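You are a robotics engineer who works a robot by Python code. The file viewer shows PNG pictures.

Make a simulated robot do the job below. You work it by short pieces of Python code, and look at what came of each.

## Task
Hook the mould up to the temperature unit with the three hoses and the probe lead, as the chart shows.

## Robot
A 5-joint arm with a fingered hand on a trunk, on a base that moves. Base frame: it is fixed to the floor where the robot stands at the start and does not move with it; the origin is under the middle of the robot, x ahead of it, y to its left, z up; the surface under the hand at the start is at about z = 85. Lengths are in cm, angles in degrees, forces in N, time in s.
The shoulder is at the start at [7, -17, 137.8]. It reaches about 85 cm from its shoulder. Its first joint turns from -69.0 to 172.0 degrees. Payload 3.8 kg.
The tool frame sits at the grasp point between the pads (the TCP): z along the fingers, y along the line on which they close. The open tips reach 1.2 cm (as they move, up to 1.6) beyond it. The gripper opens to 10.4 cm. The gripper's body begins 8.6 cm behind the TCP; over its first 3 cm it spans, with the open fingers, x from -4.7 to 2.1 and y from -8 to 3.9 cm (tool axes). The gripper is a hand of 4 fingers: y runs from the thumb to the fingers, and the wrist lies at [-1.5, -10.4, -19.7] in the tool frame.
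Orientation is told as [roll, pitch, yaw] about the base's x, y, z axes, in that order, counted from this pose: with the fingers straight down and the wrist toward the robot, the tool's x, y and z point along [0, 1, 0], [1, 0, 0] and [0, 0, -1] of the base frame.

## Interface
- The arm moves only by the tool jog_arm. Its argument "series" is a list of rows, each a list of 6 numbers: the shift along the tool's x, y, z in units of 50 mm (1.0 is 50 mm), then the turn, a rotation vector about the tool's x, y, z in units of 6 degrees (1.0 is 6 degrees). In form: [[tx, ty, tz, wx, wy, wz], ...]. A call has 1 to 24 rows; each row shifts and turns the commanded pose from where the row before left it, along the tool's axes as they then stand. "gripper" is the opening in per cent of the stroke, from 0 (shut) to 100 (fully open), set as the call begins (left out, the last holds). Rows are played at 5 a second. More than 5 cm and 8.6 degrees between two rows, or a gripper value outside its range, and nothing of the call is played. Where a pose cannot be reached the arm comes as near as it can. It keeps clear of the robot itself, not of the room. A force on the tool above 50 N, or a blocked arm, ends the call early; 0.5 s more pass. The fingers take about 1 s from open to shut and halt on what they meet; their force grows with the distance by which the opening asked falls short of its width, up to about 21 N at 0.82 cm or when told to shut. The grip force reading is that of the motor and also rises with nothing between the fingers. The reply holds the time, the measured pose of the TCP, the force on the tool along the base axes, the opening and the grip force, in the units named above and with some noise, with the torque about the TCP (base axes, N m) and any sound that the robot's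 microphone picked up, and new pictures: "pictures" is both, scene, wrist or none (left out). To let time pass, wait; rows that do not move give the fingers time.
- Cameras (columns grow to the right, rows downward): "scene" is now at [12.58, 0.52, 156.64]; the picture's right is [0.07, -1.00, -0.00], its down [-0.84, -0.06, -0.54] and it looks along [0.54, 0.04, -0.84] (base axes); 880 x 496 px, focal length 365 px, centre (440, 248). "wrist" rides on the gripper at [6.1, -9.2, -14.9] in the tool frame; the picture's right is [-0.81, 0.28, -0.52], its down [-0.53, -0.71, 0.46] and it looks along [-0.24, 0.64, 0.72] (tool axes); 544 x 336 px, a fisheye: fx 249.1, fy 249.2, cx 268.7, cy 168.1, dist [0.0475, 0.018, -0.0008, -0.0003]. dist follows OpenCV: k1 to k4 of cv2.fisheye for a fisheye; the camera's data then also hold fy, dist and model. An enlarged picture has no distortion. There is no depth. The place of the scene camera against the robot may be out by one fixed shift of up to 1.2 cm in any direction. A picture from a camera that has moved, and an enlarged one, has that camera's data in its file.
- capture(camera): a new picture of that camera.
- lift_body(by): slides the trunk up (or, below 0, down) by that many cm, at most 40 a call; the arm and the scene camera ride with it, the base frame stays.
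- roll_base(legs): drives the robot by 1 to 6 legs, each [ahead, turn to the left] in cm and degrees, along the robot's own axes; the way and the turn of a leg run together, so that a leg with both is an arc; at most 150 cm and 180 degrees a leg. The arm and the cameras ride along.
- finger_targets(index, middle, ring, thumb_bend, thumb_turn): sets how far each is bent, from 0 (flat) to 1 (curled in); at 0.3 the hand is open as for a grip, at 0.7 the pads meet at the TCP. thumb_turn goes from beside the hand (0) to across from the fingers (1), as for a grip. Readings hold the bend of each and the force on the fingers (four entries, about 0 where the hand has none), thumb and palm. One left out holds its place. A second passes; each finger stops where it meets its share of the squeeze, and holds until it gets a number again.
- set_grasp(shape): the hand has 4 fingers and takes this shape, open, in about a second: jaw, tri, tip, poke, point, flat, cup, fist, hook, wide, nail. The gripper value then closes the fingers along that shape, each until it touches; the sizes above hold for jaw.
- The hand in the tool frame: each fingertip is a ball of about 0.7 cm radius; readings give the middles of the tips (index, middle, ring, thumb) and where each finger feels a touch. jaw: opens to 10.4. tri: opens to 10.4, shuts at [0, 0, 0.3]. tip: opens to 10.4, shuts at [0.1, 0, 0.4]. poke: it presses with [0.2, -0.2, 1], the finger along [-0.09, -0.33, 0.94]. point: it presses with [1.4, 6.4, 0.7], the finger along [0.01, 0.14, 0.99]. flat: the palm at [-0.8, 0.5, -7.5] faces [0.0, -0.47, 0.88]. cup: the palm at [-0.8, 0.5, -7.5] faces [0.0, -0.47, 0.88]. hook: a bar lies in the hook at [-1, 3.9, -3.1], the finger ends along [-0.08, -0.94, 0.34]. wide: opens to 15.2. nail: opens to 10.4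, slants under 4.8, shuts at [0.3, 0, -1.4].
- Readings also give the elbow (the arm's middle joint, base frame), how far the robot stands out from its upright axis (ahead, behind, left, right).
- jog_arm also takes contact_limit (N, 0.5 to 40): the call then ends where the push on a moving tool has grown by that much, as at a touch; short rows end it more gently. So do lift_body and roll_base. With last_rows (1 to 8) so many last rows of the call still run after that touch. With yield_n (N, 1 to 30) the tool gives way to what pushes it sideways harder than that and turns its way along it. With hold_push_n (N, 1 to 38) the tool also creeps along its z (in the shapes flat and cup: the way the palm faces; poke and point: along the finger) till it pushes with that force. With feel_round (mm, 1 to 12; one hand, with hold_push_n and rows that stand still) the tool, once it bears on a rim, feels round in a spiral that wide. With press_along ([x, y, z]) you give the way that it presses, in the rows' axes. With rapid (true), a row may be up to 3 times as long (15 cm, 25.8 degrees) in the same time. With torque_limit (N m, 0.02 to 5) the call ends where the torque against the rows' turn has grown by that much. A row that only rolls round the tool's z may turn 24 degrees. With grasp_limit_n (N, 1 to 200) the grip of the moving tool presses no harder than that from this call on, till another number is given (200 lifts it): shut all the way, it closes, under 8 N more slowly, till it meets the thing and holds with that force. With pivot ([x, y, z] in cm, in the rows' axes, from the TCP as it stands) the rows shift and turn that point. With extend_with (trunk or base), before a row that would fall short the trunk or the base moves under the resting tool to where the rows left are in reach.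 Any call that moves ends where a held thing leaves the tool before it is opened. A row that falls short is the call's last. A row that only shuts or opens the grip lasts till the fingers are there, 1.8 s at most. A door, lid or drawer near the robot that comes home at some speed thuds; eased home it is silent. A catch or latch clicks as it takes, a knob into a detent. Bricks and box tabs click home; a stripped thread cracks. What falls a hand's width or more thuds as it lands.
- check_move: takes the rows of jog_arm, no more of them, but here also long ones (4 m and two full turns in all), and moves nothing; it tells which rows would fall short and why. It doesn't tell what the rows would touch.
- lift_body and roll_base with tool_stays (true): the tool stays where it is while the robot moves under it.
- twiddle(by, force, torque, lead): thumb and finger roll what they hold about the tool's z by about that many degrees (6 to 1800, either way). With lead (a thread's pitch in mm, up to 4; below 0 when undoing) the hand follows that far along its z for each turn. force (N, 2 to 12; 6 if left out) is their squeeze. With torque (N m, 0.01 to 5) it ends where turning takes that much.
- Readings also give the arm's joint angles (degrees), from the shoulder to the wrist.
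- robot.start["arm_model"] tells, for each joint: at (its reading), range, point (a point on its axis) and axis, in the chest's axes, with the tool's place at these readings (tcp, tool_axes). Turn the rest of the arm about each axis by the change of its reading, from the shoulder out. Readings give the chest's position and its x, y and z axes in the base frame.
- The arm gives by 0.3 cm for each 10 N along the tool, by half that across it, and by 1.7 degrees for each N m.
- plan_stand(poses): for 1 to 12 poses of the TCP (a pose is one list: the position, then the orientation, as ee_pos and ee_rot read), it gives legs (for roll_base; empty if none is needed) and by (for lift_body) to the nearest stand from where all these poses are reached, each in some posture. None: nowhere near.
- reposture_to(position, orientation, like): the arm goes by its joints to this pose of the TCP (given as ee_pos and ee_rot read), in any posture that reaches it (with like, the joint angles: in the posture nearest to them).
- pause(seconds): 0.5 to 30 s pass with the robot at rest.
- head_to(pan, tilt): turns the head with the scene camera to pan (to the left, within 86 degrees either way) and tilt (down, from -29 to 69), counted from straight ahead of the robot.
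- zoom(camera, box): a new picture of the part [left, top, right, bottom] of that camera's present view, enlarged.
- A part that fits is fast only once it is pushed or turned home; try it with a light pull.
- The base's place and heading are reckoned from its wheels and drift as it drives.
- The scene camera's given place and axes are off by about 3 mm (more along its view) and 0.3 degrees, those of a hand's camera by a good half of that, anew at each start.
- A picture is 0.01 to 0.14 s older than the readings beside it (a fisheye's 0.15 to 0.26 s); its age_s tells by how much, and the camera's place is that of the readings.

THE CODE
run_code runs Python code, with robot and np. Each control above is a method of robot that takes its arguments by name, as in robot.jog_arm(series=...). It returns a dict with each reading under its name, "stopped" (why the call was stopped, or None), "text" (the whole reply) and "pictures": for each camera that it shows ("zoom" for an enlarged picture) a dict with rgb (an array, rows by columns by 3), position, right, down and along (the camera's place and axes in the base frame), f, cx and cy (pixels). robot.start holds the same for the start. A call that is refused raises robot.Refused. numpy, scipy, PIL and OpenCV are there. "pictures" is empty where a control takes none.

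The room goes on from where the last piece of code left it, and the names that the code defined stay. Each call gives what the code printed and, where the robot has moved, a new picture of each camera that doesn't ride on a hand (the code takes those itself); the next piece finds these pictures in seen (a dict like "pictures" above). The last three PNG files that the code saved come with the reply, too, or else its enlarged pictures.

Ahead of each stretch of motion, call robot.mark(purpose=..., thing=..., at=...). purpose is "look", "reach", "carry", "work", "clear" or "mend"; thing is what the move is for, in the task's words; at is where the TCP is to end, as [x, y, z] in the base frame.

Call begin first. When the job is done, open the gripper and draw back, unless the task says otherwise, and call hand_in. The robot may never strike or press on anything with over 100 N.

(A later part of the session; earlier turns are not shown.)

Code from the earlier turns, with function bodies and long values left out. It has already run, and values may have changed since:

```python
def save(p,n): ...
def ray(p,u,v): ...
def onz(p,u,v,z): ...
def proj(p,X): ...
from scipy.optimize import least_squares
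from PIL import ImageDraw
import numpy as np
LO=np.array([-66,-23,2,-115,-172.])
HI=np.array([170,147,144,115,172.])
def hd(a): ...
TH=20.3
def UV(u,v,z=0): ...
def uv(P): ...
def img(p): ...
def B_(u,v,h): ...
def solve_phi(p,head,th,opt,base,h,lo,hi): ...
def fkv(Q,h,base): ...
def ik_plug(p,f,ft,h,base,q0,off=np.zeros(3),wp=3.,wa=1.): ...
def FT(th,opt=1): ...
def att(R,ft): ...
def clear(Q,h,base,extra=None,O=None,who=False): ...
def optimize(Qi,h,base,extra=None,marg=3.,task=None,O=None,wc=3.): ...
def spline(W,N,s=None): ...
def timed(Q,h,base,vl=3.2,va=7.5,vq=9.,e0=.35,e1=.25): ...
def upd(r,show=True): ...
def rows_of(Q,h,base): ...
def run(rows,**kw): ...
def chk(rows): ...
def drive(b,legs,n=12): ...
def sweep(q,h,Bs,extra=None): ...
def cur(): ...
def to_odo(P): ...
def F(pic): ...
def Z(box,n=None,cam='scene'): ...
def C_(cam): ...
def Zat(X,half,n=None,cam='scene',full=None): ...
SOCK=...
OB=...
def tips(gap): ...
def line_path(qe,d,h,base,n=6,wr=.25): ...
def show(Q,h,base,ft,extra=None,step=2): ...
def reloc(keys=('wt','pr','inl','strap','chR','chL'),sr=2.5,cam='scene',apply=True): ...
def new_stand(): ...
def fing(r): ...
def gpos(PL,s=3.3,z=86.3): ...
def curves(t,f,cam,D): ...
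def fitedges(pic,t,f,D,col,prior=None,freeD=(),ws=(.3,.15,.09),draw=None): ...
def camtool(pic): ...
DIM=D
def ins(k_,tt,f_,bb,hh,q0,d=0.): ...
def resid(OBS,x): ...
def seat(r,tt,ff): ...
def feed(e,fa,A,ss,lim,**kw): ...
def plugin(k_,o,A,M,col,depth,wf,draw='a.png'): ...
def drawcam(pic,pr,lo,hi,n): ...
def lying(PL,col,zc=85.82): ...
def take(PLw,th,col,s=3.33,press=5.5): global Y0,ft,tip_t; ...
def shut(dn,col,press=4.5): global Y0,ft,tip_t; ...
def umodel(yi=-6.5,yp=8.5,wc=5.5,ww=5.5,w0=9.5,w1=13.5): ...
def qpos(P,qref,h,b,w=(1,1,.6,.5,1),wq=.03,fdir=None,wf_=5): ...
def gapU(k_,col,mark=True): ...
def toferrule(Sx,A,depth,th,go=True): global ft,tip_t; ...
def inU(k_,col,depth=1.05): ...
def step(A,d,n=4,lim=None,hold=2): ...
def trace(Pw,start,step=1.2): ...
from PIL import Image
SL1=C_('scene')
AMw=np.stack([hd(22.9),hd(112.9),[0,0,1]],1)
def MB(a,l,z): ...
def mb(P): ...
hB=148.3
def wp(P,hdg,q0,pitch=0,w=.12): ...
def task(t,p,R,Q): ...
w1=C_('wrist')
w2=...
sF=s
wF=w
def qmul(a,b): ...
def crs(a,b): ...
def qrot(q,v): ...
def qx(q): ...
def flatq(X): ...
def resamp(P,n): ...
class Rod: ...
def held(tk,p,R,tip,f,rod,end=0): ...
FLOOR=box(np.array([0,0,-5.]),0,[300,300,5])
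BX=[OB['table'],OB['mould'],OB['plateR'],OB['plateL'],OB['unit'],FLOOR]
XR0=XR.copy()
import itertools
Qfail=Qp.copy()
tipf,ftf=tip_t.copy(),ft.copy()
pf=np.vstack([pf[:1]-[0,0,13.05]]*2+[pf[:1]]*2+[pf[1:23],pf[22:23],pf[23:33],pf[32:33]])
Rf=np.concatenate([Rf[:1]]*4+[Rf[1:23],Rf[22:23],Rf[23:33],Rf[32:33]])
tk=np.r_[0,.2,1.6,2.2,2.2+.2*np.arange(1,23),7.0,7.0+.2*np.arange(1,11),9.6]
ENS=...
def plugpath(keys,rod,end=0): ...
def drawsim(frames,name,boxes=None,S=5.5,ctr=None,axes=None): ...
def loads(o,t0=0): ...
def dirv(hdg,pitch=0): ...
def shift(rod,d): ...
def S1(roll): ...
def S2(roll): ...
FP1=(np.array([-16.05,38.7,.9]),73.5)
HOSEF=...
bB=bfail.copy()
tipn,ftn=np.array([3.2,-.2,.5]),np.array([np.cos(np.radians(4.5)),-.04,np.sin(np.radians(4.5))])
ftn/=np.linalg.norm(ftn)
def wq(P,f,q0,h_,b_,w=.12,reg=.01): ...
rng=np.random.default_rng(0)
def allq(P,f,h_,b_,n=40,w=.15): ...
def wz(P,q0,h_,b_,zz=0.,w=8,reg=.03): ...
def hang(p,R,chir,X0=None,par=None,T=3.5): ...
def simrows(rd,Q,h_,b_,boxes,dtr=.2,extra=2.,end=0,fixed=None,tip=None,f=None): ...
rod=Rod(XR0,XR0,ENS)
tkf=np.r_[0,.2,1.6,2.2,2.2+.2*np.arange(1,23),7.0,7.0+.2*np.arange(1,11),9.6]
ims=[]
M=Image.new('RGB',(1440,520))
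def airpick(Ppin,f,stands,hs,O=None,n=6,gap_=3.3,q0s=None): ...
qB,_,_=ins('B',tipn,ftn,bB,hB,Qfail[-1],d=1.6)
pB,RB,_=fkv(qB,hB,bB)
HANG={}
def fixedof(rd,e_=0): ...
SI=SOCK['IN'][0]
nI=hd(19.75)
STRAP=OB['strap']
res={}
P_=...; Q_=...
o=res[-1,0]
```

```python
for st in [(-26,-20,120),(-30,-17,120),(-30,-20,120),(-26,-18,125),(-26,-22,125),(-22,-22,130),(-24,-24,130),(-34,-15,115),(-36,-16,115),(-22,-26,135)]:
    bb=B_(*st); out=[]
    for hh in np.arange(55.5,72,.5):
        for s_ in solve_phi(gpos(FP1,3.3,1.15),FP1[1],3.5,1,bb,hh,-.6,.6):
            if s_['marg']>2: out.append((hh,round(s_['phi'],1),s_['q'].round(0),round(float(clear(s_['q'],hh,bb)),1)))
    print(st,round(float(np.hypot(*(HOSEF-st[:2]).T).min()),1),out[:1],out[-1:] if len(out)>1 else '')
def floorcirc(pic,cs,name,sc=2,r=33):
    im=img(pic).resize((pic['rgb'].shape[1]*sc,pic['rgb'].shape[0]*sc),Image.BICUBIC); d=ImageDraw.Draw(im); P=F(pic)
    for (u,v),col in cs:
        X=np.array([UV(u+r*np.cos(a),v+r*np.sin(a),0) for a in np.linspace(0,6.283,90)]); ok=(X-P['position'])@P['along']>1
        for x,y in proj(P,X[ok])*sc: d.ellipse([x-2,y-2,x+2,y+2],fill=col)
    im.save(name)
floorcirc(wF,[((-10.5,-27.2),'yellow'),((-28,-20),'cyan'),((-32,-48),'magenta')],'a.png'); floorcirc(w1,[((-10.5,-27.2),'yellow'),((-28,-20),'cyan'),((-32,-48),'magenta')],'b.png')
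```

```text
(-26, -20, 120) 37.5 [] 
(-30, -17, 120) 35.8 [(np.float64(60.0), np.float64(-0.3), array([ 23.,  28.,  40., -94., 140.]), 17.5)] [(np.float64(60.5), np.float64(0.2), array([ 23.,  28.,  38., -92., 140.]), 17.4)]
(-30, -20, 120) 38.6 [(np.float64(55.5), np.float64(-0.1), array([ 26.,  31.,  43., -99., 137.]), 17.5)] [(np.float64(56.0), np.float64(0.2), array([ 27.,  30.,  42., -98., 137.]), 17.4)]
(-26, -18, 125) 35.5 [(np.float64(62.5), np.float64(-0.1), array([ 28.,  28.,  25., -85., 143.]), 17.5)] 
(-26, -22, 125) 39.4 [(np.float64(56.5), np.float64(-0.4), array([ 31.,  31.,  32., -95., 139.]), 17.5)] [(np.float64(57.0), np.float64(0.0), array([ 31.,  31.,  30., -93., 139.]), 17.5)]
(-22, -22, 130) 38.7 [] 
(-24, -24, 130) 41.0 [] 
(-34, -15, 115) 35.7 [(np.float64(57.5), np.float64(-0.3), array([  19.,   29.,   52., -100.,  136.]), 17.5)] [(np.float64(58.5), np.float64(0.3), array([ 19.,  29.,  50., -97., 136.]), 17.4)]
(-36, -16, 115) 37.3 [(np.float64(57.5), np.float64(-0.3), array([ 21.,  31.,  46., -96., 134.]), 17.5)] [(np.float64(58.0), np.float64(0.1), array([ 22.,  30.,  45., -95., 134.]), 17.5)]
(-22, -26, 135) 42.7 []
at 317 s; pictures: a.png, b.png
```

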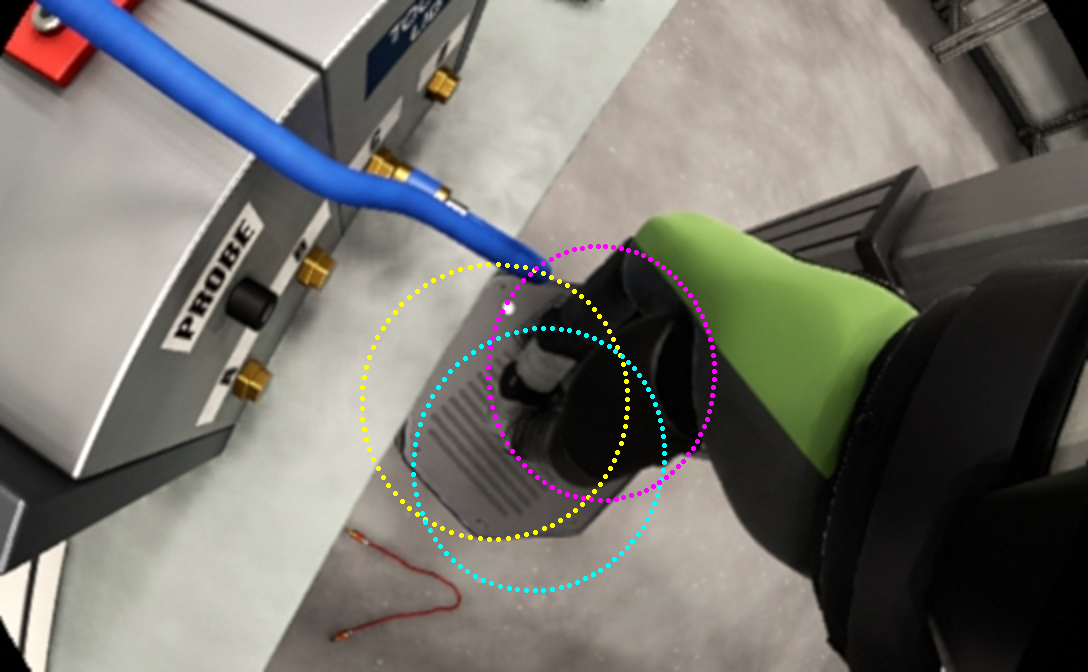

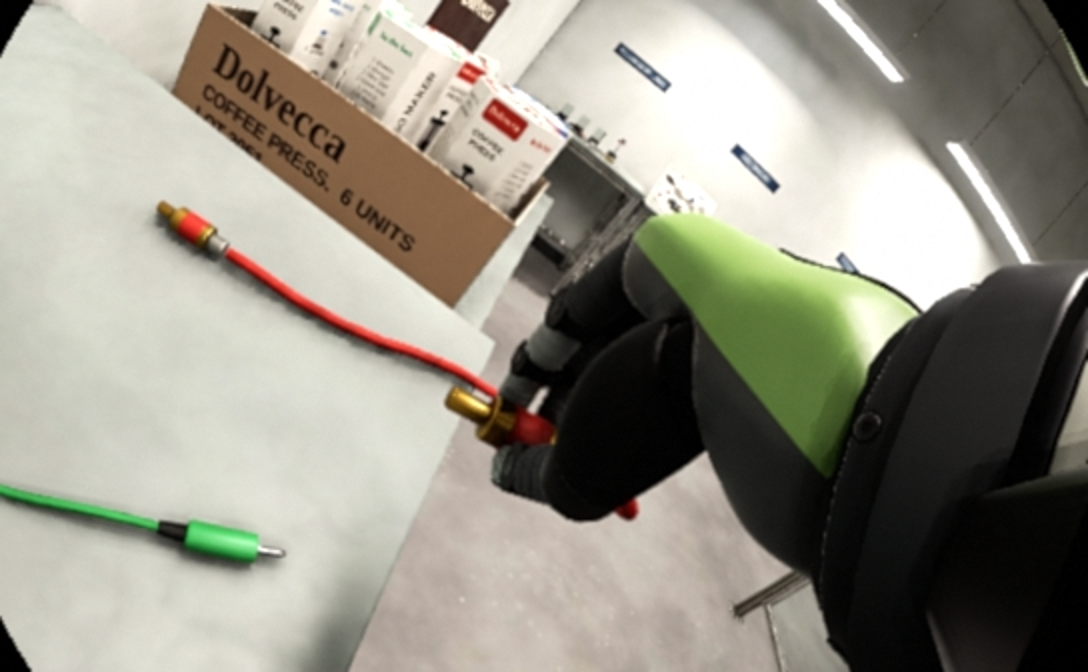

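```python
q,h,b=cur(); tgt=B_(-30,-17.3,120); d=tgt[:2]-b[:2]; a1=np.degrees(np.arctan2(d[1],d[0])); legs=[[0,(a1-b[2])],[np.linalg.norm(d),0],[0,tgt[2]-a1]]
Bs=drive(b,legs); print(legs,sweep(q,h,Bs,tips(1)).round(1)); print(min(np.hypot(*(HOSEF-uv(x)).T).min() for x in Bs))
qF=ik_plug(gpos(FP1,3.3,1.15),hd(FP1[1]),FT(3.5),59.5,tgt,np.array([23,28,40,-94,140.])); print(qF,att(fkv(qF,59.5,tgt)[1],FT(3.5)))
qFp=line_path(qF,[0,0,2.],59.5,tgt)[0]; print(qFp,[round(float(clear(qFp,hh,tgt,tips(4))),1) for hh in np.arange(148,58,-8)])
Qp=timed(optimize(spline([q,qFp],14),h,tgt,tips(4),marg=6),h,tgt,va=8.2,vq=10.5,vl=4.5); show(Qp,h,tgt,FT(3),tips(3.8),3); chk(rows_of(Qp,h,tgt))
```

```text
[[0, np.float64(82.42325495463867)], [np.float64(21.884464708287446), 0], [0, np.float64(-33.24933679579914)]] [ 1.1  2.7  5.5  7.8 10.4 13.3 15.3 14.2 13.6 13.4 13.7 14.1 15.1 16.1 17.2 18.5 19.8 21.1 22.5 24.  25.5 27.  28.6 30.1 31.7 31.  30.2 29.6 29.  28.4 27.9 27.5 27.1 26.8 26.6 26.5 26.4]
36.08462276372028
[ 23.13  28.66  40.51 -94.29 139.25] [73.5 -0.  -0.3]
[ 21.17  29.43  47.28 -99.97 139.21] [18.0, 15.8, 16.0, 17.1, 17.1, 17.1, 17.1, 17.1, 17.1, 17.1, 17.1, 17.1]
0 [ -38.    4.  130. -101.  164.] [-22.7  -0.6  95.8] [70.2 -2.4 27.3] 26.4
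3 [ -23.   13.  113. -108.  159.] [-21.9   8.9  92.3] [76.1  1.8 16. ] 26.5
6 [  -2.   21.   84. -111.  150.] [-19.9  21.9  90.5] [77.3  2.3  2.1] 24.2
9 [  15.   27.   57. -104.  142.] [-17.8  32.4  91.4] [74.7  1.  -2.2] 19.6
11 [  21.   29.   47. -100.  139.] [-17.   35.5  92.1] [73.7  0.9 -1.6] 18.3
{}
every row is in reach
fingertips at the last pose, as now bent (base frame): [[50.9, 9.1, 91.9], [49.2, 8.0, 91.7], [46.9, 8.1, 97.9], [50.1, 8.6, 92.0]]
at 317 s; pictures: scene
```

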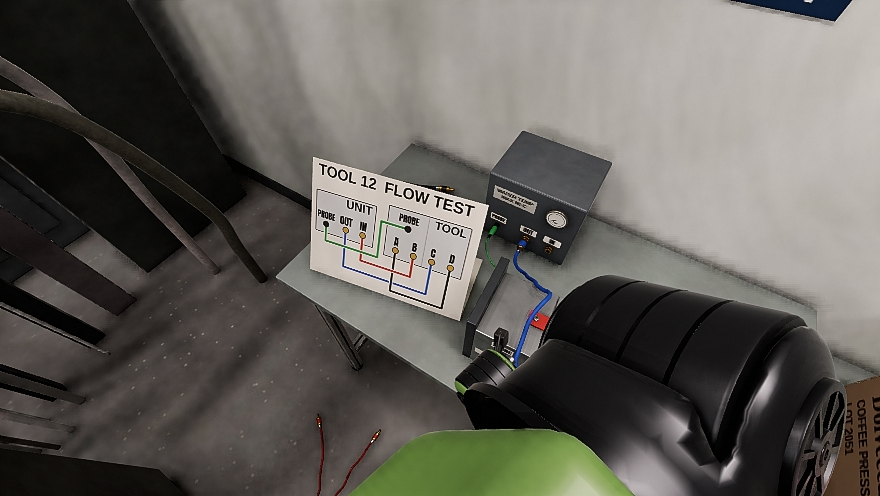

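```python
for (u,v) in ((160,470),(0,448),(195,496),(265,281),(217,272),(130,305),(135,280),(230,190),(78,397),(100,350),(355,368)):
    print((u,v),[uv(onz(F(sF),u,v,z_)).round(0) for z_ in (0,30,60,90)])
im=img(sF).crop((0,0,440,496)).resize((1100,1240),Image.BICUBIC); Image.fromarray((255*(np.asarray(im)/255.)**.55).astype(np.uint8)).save('a.png')
im=img(SL1).crop((0,0,440,496)).resize((1100,1240),Image.BICUBIC)
floorcirc(wF,[((u,v),'cyan') for u in (-80,-60,-40) for v in (0,20,40,60)],'b.png',r=.5)
```

```text
(160, 470) [array([-49.,  81.]), array([-41.,  63.]), array([-32.,  46.]), array([-24.,  28.])]
(0, 448) [array([-78., 143.]), array([-64., 114.]), array([-51.,  86.]), array([-37.,  57.])]
(195, 496) [array([-48.,  62.]), array([-40.,  48.]), array([-31.,  33.]), array([-23.,  19.])]
(265, 281) [array([ 33., 110.]), array([27., 87.]), array([21., 64.]), array([14., 41.])]
(217, 272) [array([ 24., 136.]), array([ 19., 109.]), array([15., 81.]), array([10., 53.])]
(130, 305) [array([-12., 158.]), array([-10., 126.]), array([-8., 95.]), array([-7., 63.])]
(135, 280) [array([ -2., 169.]), array([ -2., 136.]), array([ -2., 102.]), array([-2., 69.])]
(230, 190) [array([ 69., 178.]), array([ 56., 143.]), array([ 43., 108.]), array([31., 73.])]
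(78, 397) [array([-51., 136.]), array([-42., 108.]), array([-33.,  81.]), array([-24.,  53.])]
(100, 350) [array([-34., 148.]), array([-28., 118.]), array([-22.,  89.]), array([-16.,  59.])]
(355, 368) [array([22., 41.]), array([17., 30.]), array([13., 20.]), array([9., 9.])]
at 317 s; pictures: a.png, b.png
```

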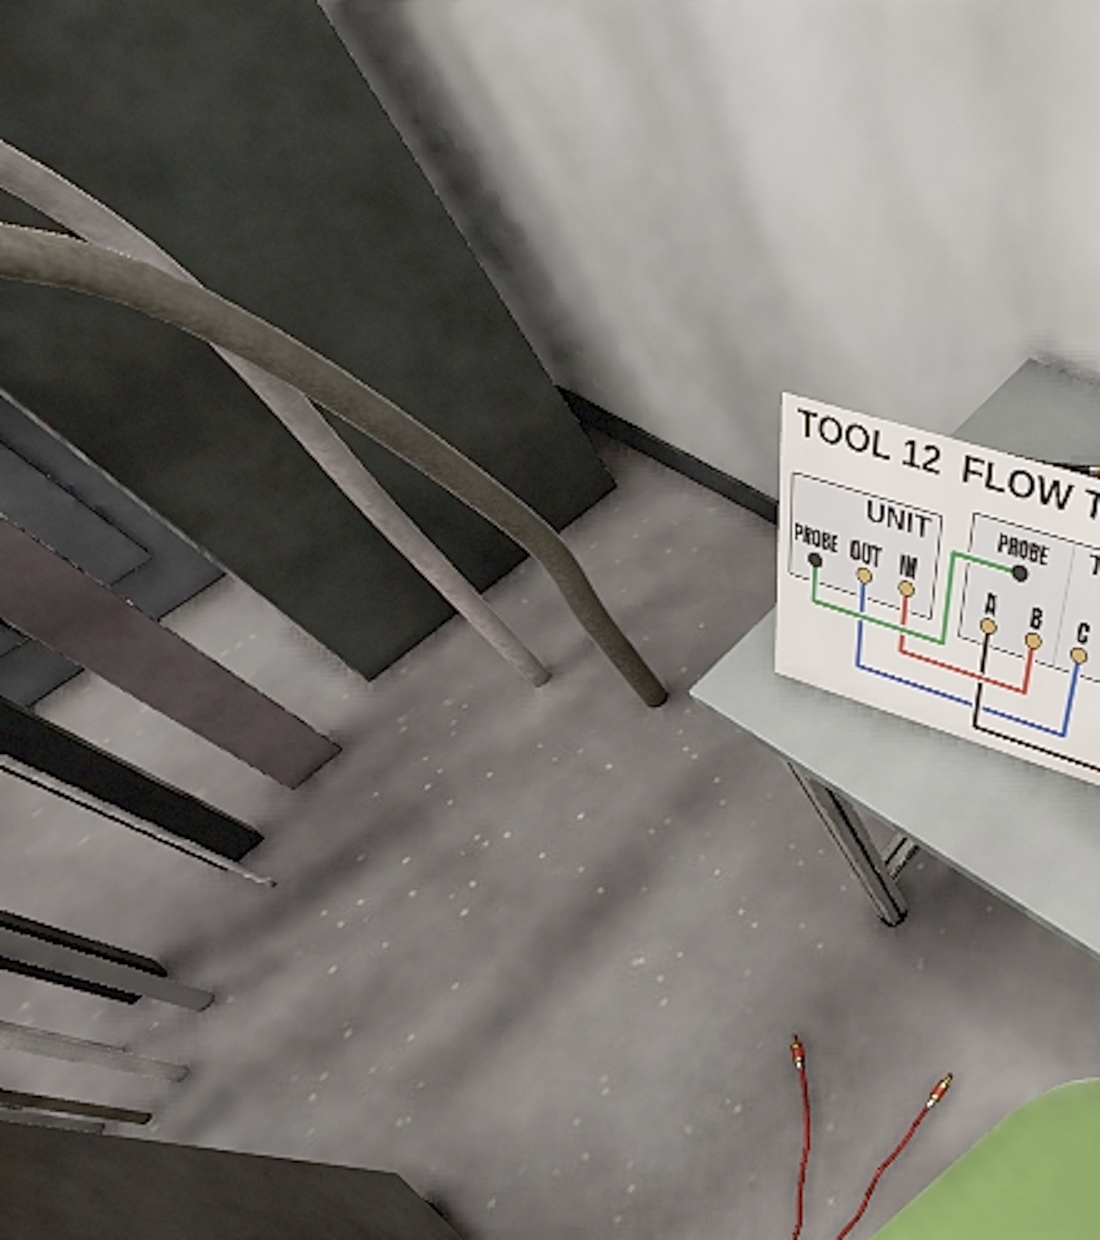

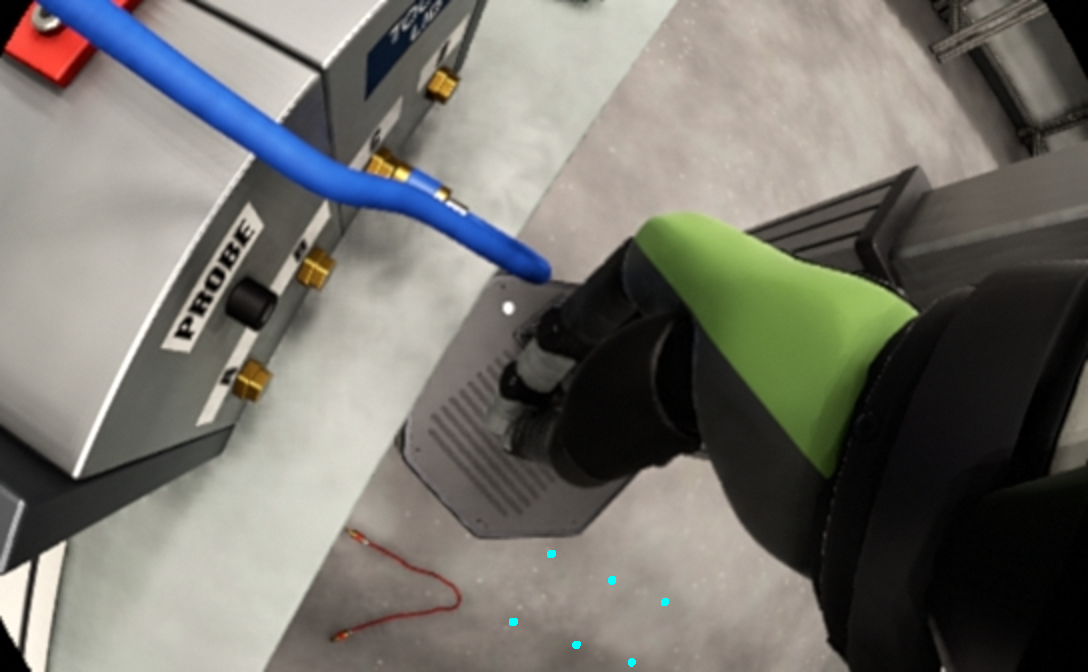

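```python
robot.mark(purpose='mend',thing='red hose',at=to_odo(gpos(FP1,3.3,1.15)))
r=upd(robot.roll_base(legs=[[0,round(float(legs[0][1])/1.0,1)],[round(float(legs[1][0]),1),0],[0,round(float(legs[2][1]),1)]])); new_stand()
q,h,b=cur(); print(uv(b),b[2]-TH)
if not r['stopped']:
    r=run(rows_of(Qp,h,b),gripper=37); fing(r)
    w=C_('wrist'); save(w,'w.png'); reloc(keys=('chR','chL'),sr=3.5,apply=False)
```

```text
t 318.2 stop stopped in leg 1: the held thing left the tool; the commanded pose is now the measured one pos [19.33, -11.27, 95.86] rot [0.2, 27.1, -69.1] F [-0.3, -0.1, 0.4] gap 0.0 gf 20.8 q [ -38.3    3.8  130.4 -101.3  163.6] base [  0.33 -28.98  92.29] h 148.48
    ['stopped in leg 1: the held thing left the tool; the commanded pose is now the measured one']
[-10.46 -27.12] 70.82035687345444
at 318 s; pictures: scene
```

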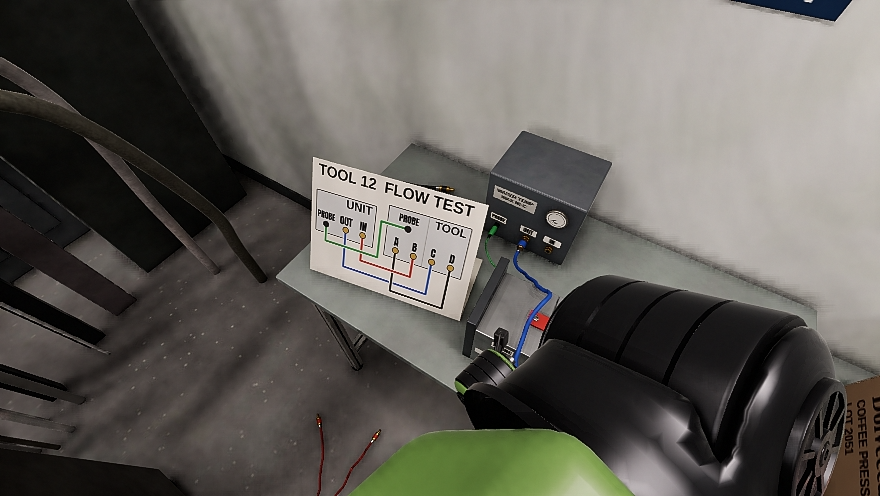

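```python
r=upd(robot.roll_base(legs=[[0,round(float(legs[0][1])/1.0,1)],[round(float(legs[1][0]),1),0],[0,round(float(legs[2][1]),1)]])); new_stand()
q,h,b=cur(); print(uv(b),b[2]-TH)
if not r['stopped']:
    r=run(rows_of(Qp,h,b),gripper=37); fing(r)
    w=C_('wrist'); save(w,'w.png')
```

```text
t 327.9 stop None pos [-22.85, -1.73, 95.75] rot [0.2, 27.2, -18.9] F [0.3, 0.0, 0.2] gap 0.0 gf 21.1 q [ -38.3    3.8  130.3 -101.3  163.7] base [-21.37 -27.88 142.52] h 148.57
[-30.25 -18.15] 121.04491443423264
t 330.9 stop None pos [-18.57, 34.55, 91.93] rot [3.9, -1.7, -14.3] F [0.2, 0.1, 0.4] gap 3.72 gf 0.0 q [ 21.2  29.4  46.9 -99.8 139.4] base [-21.36 -27.84 142.51] h 148.57
    ["joints allow a turn about the tool's z of: [0.0, 0.0]"]
   tips [[0.91, 2.59, 0.41], [-0.88, 2.68, 0.46], [-2.52, -0.7, -5.59], [-0.05, -2.73, 0.31]] ff [0.1, 0.1, 0.1, 0.1, 0.0, 0.0] bend [0.55, 0.55, 0.95, 0.55, 1.0]
at 331 s; pictures: scene, w.png
```

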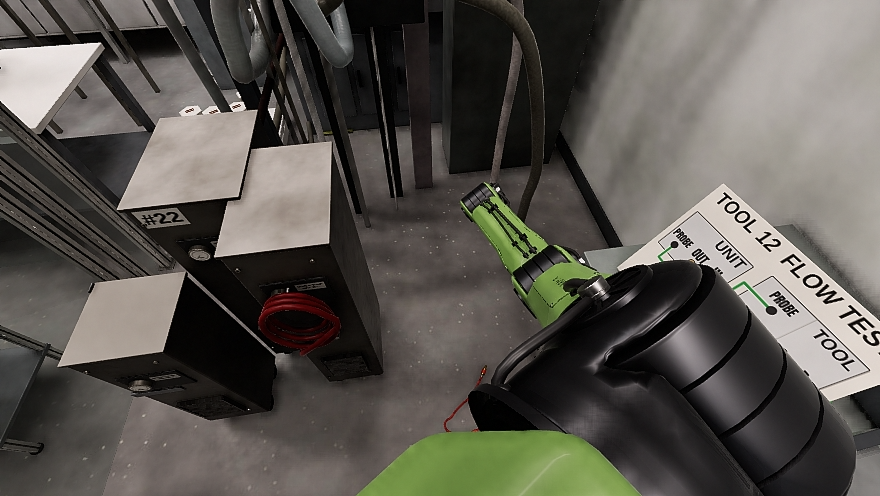

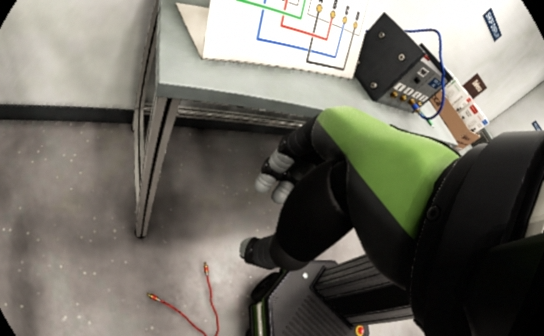

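```python
SL2=C_('scene'); WL2=C_('wrist'); ZB=Z([350,10,470,130],'a.png','wrist')
for (u,v) in ((383,373),(330,381),(272,408),(200,420),(520,222),(490,185),(540,165),(448,172),(397,196)): print((u,v),uv(onz(F(SL2),u,v,0)).round(0))
print(onz(F(WL2),148,294,.9),onz(F(WL2),160,300,.9),fkv(*cur())[0])
r=upd(robot.lift_body(by=-40))
if not r['stopped']: r=upd(robot.lift_body(by=-38))
w=C_('wrist'); save(w,'w.png')
```

```text
(383, 373) [-49.  46.]
(330, 381) [-73.  46.]
(272, 408) [-97.  38.]
(200, 420) [-127.   38.]
(520, 222) [ 36. 122.]
(490, 185) [ 26. 154.]
(540, 165) [ 63. 167.]
(448, 172) [  1. 170.]
(397, 196) [-34. 153.]
[-17.54  38.54   0.9 ] [-18.92  33.52   0.9 ] [-17.95  34.71  92.09]
t 335.8 stop None pos [-18.53, 34.43, 52.13] rot [4.0, -1.8, -14.3] F [0.2, 0.1, 0.0] gap 3.72 gf 0.1 q [  21.    29.5   47.4 -100.1  139.5] base [-21.33 -27.73 142.51] h 108.55
t 340.5 stop None pos [-18.57, 34.39, 14.11] rot [3.8, -1.6, -14.3] F [0.1, -0.3, -0.4] gap 3.72 gf 0.0 q [ 21.3  29.4  46.6 -99.4 139.5] base [-21.36 -27.81 142.51] h 70.72
at 340 s; pictures: scene, a.png, w.png
```

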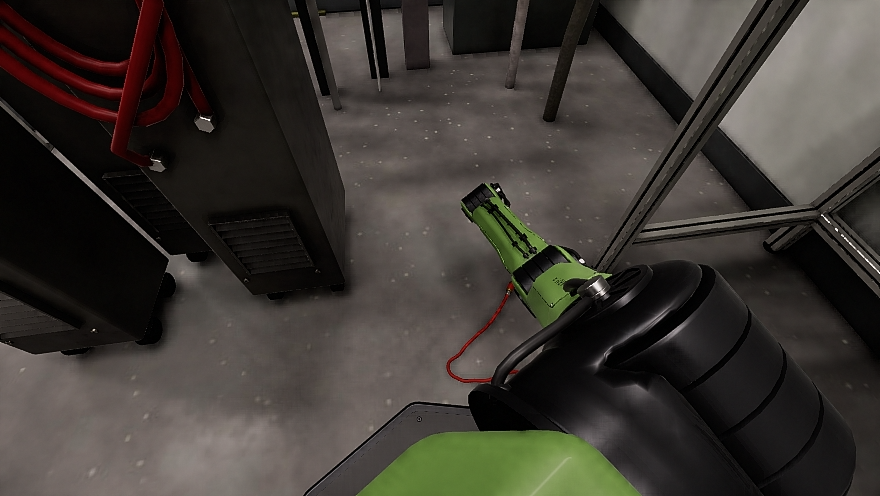

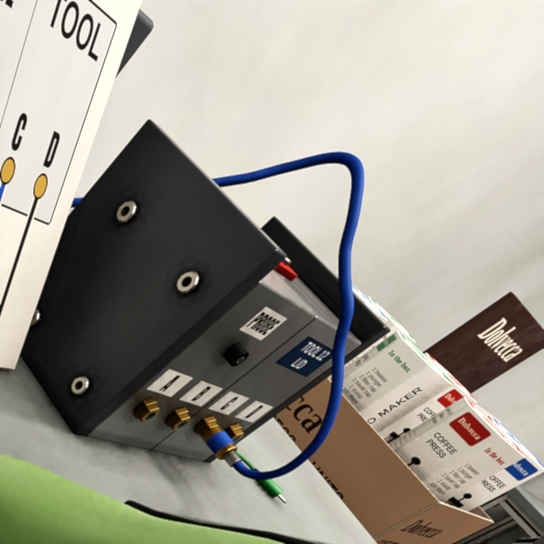

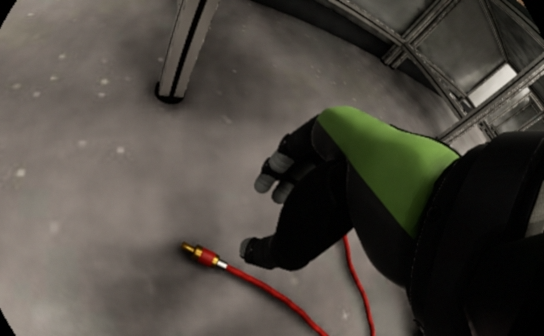

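```python
def lyingz(PL,col,zc=.9,half=46,ws=(.7,.35,.15,.09)):
    wf=C_('wrist'); z=Zat(PL[0]-2.6*hd(PL[1]),half,None,'wrist',wf); p,R=camtool(z); dc=p-fkv(*cur())[0]
    t,f,_=fitedges(z,PL[0]+dc*[1,1,0],hd(PL[1]),DIM,col,ws=ws,prior=lambda t,f:[(t[2]-dc[2]-zc)/.08,f[2]/.01],draw='a.png'); a=np.degrees(np.arctan2(f[1],f[0]))
    print('plug',t,round(a,1),round(f[2],3),'cam-fk',dc,'in tool',R.T@(t-p)); return t-dc,a
a_,c_=onz(F(w),182,245,.85),onz(F(w),227,267,.85); print(a_,c_,np.linalg.norm(a_-c_)); hh_=np.degrees(np.arctan2(*(a_-c_)[1::-1]))
PLw=lyingz(((a_+c_)/2+2.88*hd(hh_),hh_),'red'); q,h,b=cur(); print(fkv(q,h,b)[0],gpos(PLw,3.3,1.15))
for hh in np.arange(56,66,1.):
    qq=ik_plug(gpos(PLw,3.33,1.15),hd(PLw[1]),FT(4),hh,b,qF); print(hh,qq.round(1),att(fkv(qq,hh,b)[1],FT(4)))
```

```text
[-17.44  38.52   0.85] [-18.96  32.82   0.85] 5.90405183383088
  edges {'sil': 39, 'band': 52, 'tip': 5} med res 0.008 cm sd depth 0.046
plug [-17.41  38.55   0.84] 75.0 0.018 cam-fk [ 0.04 -0.11 -0.  ] in tool [ 2.9  -0.9  13.53]
[-17.95  34.83  14.16] [-18.3   35.47   1.15]
56.0 [  21.5   30.2   49.5 -102.5  138.4] [75.  -0.  -1.9]
57.0 [ 22.   29.8  47.  -99.9 138.6] [75.  -0.  -1.2]
58.0 [ 22.6  29.4  44.2 -97.2 138.7] [75.  -0.  -0.5]
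59.0 [ 23.4  29.   41.2 -94.3 138.9] [75.  -0.   0.2]
60.0 [ 24.3  28.6  38.  -91.2 139. ] [75.   0.   1.1]
61.0 [ 25.3  28.3  34.3 -87.9 139. ] [75.  0.  2.]
62.0 [ 26.6  27.9  30.1 -84.1 138.9] [75.  0.  3.]
63.0 [ 28.3  27.7  25.2 -79.8 138.8] [75.   0.   4.1]
64.0 [ 30.7  27.5  18.7 -74.4 138.4] [75.   0.   5.6]
65.0 [ 35.7  27.5   6.9 -65.1 137.2] [75.   0.   8.3]
at 340 s; pictures: a.png
```

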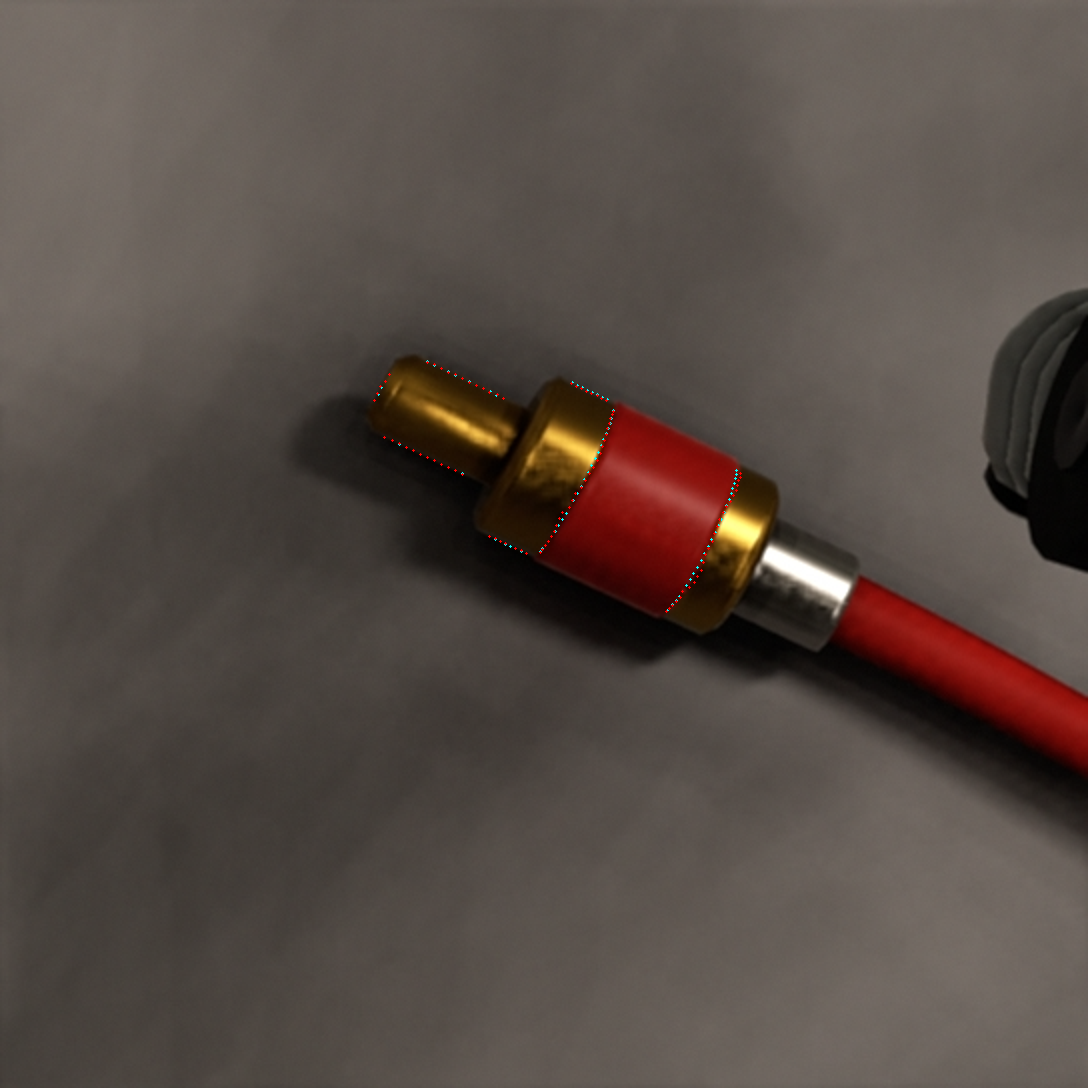

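```python
def bluepts(pic,box_=None,thr=45):
    a=np.asarray(pic['rgb']).astype(int); m=(a[...,2]-np.maximum(a[...,0],a[...,1])>thr)&(a[...,2]>60)
    if box_ is not None: k=np.zeros_like(m); k[box_[1]:box_[3],box_[0]:box_[2]]=1; m&=k
    return m
im=img(ZB).resize((1088,1088),Image.BICUBIC); d=ImageDraw.Draw(im)
for k_ in 'ABCD': u,v=proj(F(ZB),SOCK[k_][0])[0]*2; d.ellipse([u-3,v-3,u+3,v+3],fill='red')
for n_ in ('plateL','plateR'):
    c,A_,e=OB[n_]
    for sg in itertools.product((-1,1),repeat=3): u,v=proj(F(ZB),c+A_@(e*np.array(sg)))[0]*2; d.ellipse([u-3,v-3,u+3,v+3],fill='cyan')
im.save('a.png'); print(F(ZB)['position'],mb(F(ZB)['position']))
img(sF).crop((440,200,640,400)).resize((1000,1000),Image.BICUBIC).save('b.png')
```

```text
[-25.83  42.37 107.16] [-30.55  69.38 107.16]
at 340 s; pictures: a.png, b.png
```

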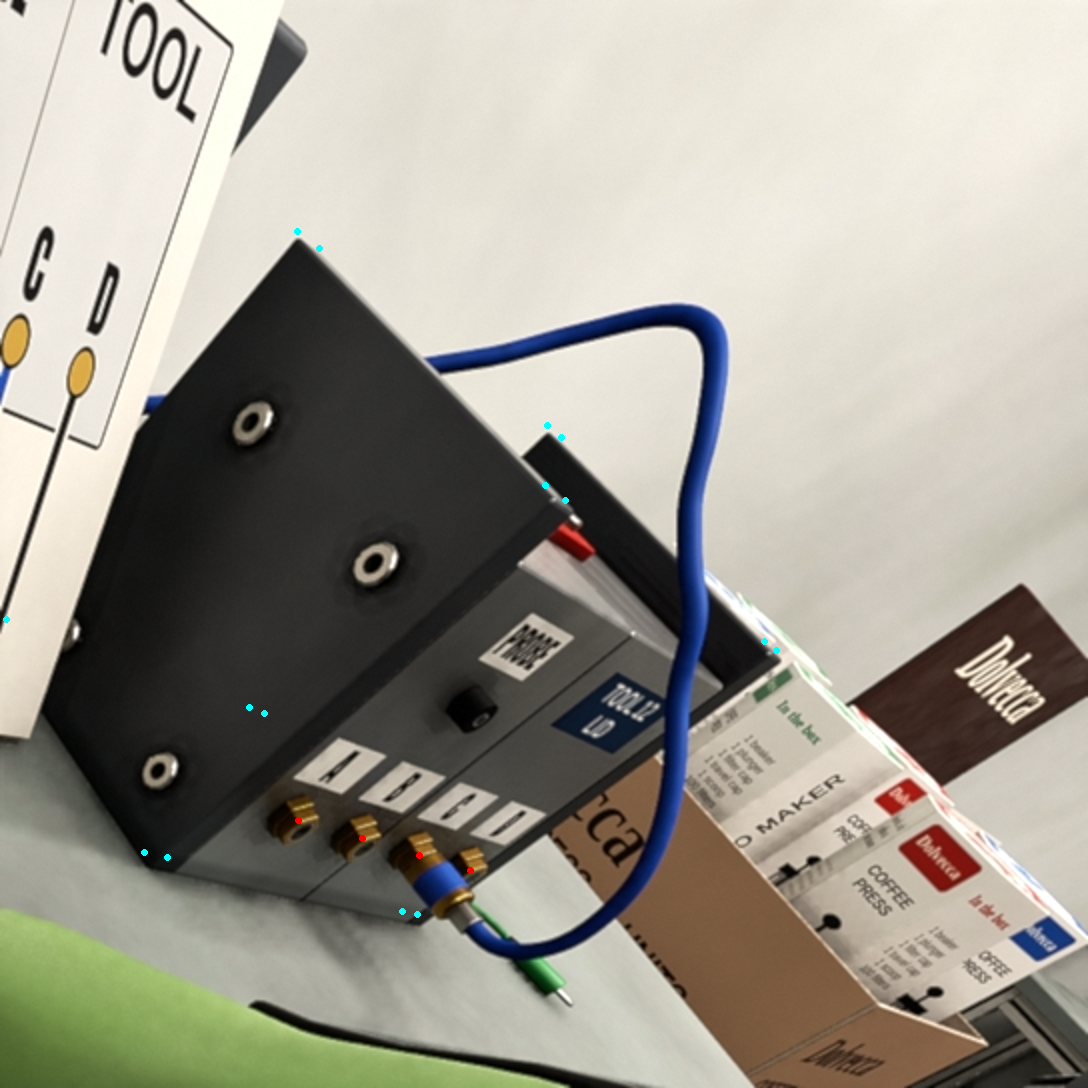

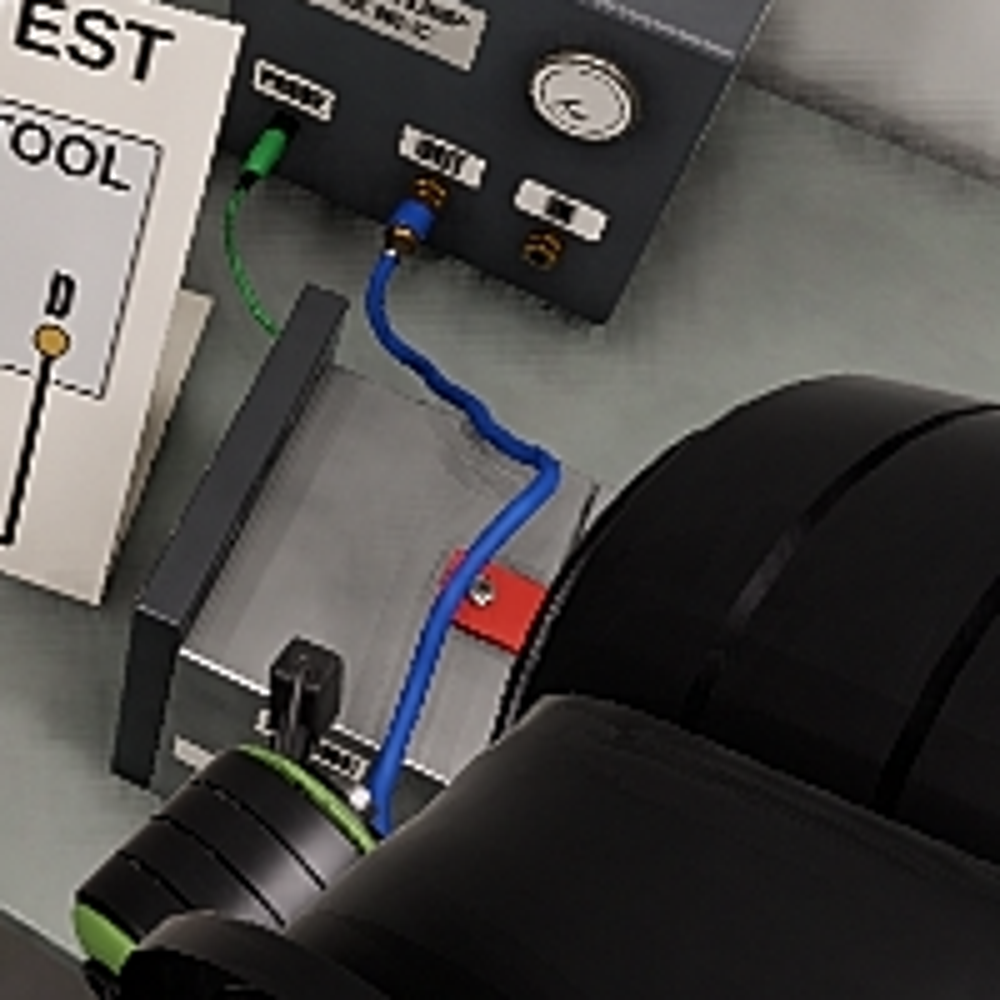

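```python
def polydist(U,L):
    a,c=L[:-1],L[1:]; e=c-a; t=np.clip(((U[:,None]-a)*e).sum(-1)/(e*e).sum(-1),0,1); return np.linalg.norm(U[:,None]-a-t[...,None]*e,axis=-1).min(1)
o1=np.array([(478,932),(520,953),(580,932),(630,890),(665,820),(678,730),(692,620),(690,520),(712,400),(712,335),(680,313),(620,325),(520,350),(440,365),(155,403)])/2
o2=np.array([(385,262),(375,300),(390,340),(430,375),(480,415),(510,448),(548,465),(535,497),(490,542),(440,615),(410,700),(382,790)])/5+[440,200]
o3=np.array([(60,5),(150,68),(240,132),(320,180),(380,192),(440,210),(500,245),(545,272)])/2
cR=SOCK['C'][0]-4.2*hd(22.9); oR=SOCK['OUT'][0]-4.2*hd(19.75)
init=np.array([MB(-7,-5,91.5),MB(-6,-3,97),MB(-2,-1,104),MB(2,0,109),MB(6,-1,114),MB(10,-2,115),MB(14,2,109),MB(18,5,102),MB(23,8,95)])
def curve(x): return resamp(np.vstack([cR+.5*hd(22.9),cR,x.reshape(-1,3),oR,oR+.5*hd(19.75)]),90)
def res(x):
    X,L=curve(x); return np.r_[polydist(o1,proj(F(ZB),X))*.06,polydist(o2,proj(F(sF),X))*.2,polydist(o3,proj(F(wF),X))*.05,.12*np.diff(X,2,axis=0).ravel(),.02*(x-init.ravel())]
r_=least_squares(res,init.ravel(),max_nfev=60); BLUE,L=curve(r_.x); print(L-1,np.abs(r_.fun[:35]).max().round(2))
for i in range(0,91,5): print(round(i*L/90,1),mb(BLUE[i]).round(1))
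```

```text
88.06981450906525 0.21
0.0 [-3.7 -6.  89.5]
4.9 [-8.  -4.8 91.3]
9.9 [-7.4 -5.1 95.7]
14.8 [-4.2 -6.1 99.4]
19.8 [ -4.2  -2.5 100.2]
24.7 [ -1.1  -0.1 103.1]
29.7 [  2.7   0.6 106.1]
34.6 [  6.6   0.9 109.1]
39.6 [ 10.7   0.7 111.9]
44.5 [ 12.   -0.5 110.8]
49.5 [  7.7  -0.5 108.9]
54.4 [  6.1   0.2 109.7]
59.4 [ 10.6  -0.2 107.6]
64.3 [ 14.4  -0.3 104.5]
69.3 [ 17.3   0.5 100.6]
74.2 [19.7  2.9 97.1]
79.2 [22.4  6.5 94.9]
84.1 [25.8  8.8 92.3]
89.1 [30.4  9.6 90.9]
at 340 s; pictures: none, as the robot has not moved
```

```python
RY=[ray(F(ZB),u,v) for u,v in o1]; O_=RY[0][0]; D_=np.array([x[1]/np.linalg.norm(x[1]) for x in RY])
l0=np.array([-6,-5.5,-4.5,-3.5,-2.5,-2,-1,0,0,-1,-1.5,0,1,3,8.]); d0=np.array([(l-mb(O_)[1])/(d@AMw[:,1]) for l,d in zip(l0,D_)])
def curve(x): return resamp(np.vstack([cR,O_+D_*x[:,None],oR])[[0]+list(range(2,17))],90)
def res(x):
    X,L=curve(x); return np.r_[polydist(o2,proj(F(sF),X))*.2,polydist(o3,proj(F(wF),X))*.05,.5*np.diff(X@AMw[:,1],2),.03*(x-d0)]
r_=least_squares(res,d0,max_nfev=60); BLUE,L=curve(r_.x); print(L,np.abs(r_.fun[:20]).max().round(2))
for i in range(0,91,4): print(round(i*L/90,1),mb(BLUE[i]).round(1))
```

```text
64.38629168128905 0.2
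0.0 [-4.2 -6.  89.5]
2.9 [-6.8 -5.4 90. ]
5.7 [-8.2 -4.7 92.4]
8.6 [-8.2 -3.9 95.1]
11.4 [-7.2 -2.7 97.5]
14.3 [-5.2 -2.2 99.5]
17.2 [ -3.3  -1.3 101.3]
20.0 [ -1.4  -0.1 103.1]
22.9 [  1.    0.4 104.6]
25.8 [  3.2   0.6 106.4]
28.6 [  5.3   0.6 108.2]
31.5 [  7.9  -0.  109.3]
34.3 [ 10.4  -1.2 108.7]
37.2 [ 12.3  -1.6 107. ]
40.1 [ 13.4   0.  104.9]
42.9 [ 15.3   0.9 102.9]
45.8 [ 17.    1.8 100.9]
48.6 [18.6  3.1 98.9]
51.5 [20.2  4.7 97.1]
54.4 [21.8  6.2 95.3]
57.2 [23.7  7.6 93.7]
60.1 [25.9  8.8 92.3]
63.0 [28.5  9.5 91.3]
at 340 s; pictures: none, as the robot has not moved
```

```python
q,h,b=cur(); r=upd(robot.lift_body(by=float(round(59.3-h,2))))
PLw=lyingz(PLw,'red',.86,half=50); q,h,b=cur(); print(fkv(q,h,b)[0],gpos(PLw,3.33,1.1))
qq=ik_plug(gpos(PLw,3.33,1.1),hd(PLw[1]),FT(4),h,b,q); print(h,qq.round(1),att(fkv(qq,h,b)[1],FT(4)))
```

```text
t 342.4 stop None pos [-18.63, 34.54, 2.72] rot [4.0, -1.8, -14.3] F [0.5, 0.3, 0.7] gap 3.72 gf 0.1 q [  21.    29.5   47.4 -100.1  139.5] base [-21.33 -27.77 142.51] h 59.15
  edges {'sil': 39, 'band': 50, 'tip': 5} med res 0.007 cm sd depth 0.035
plug [-17.32  38.74   1.02] 74.3 0.002 cam-fk [-0.07  0.09 -0.22] in tool [ 3.74 -0.48  1.82]
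[-17.86  34.81   2.8 ] [-18.15  35.44   1.1 ]
59.15 [ 23.9  28.9  39.9 -93.8 139.3] [74.3  0.   0.2]
at 342 s; pictures: scene, a.png
```

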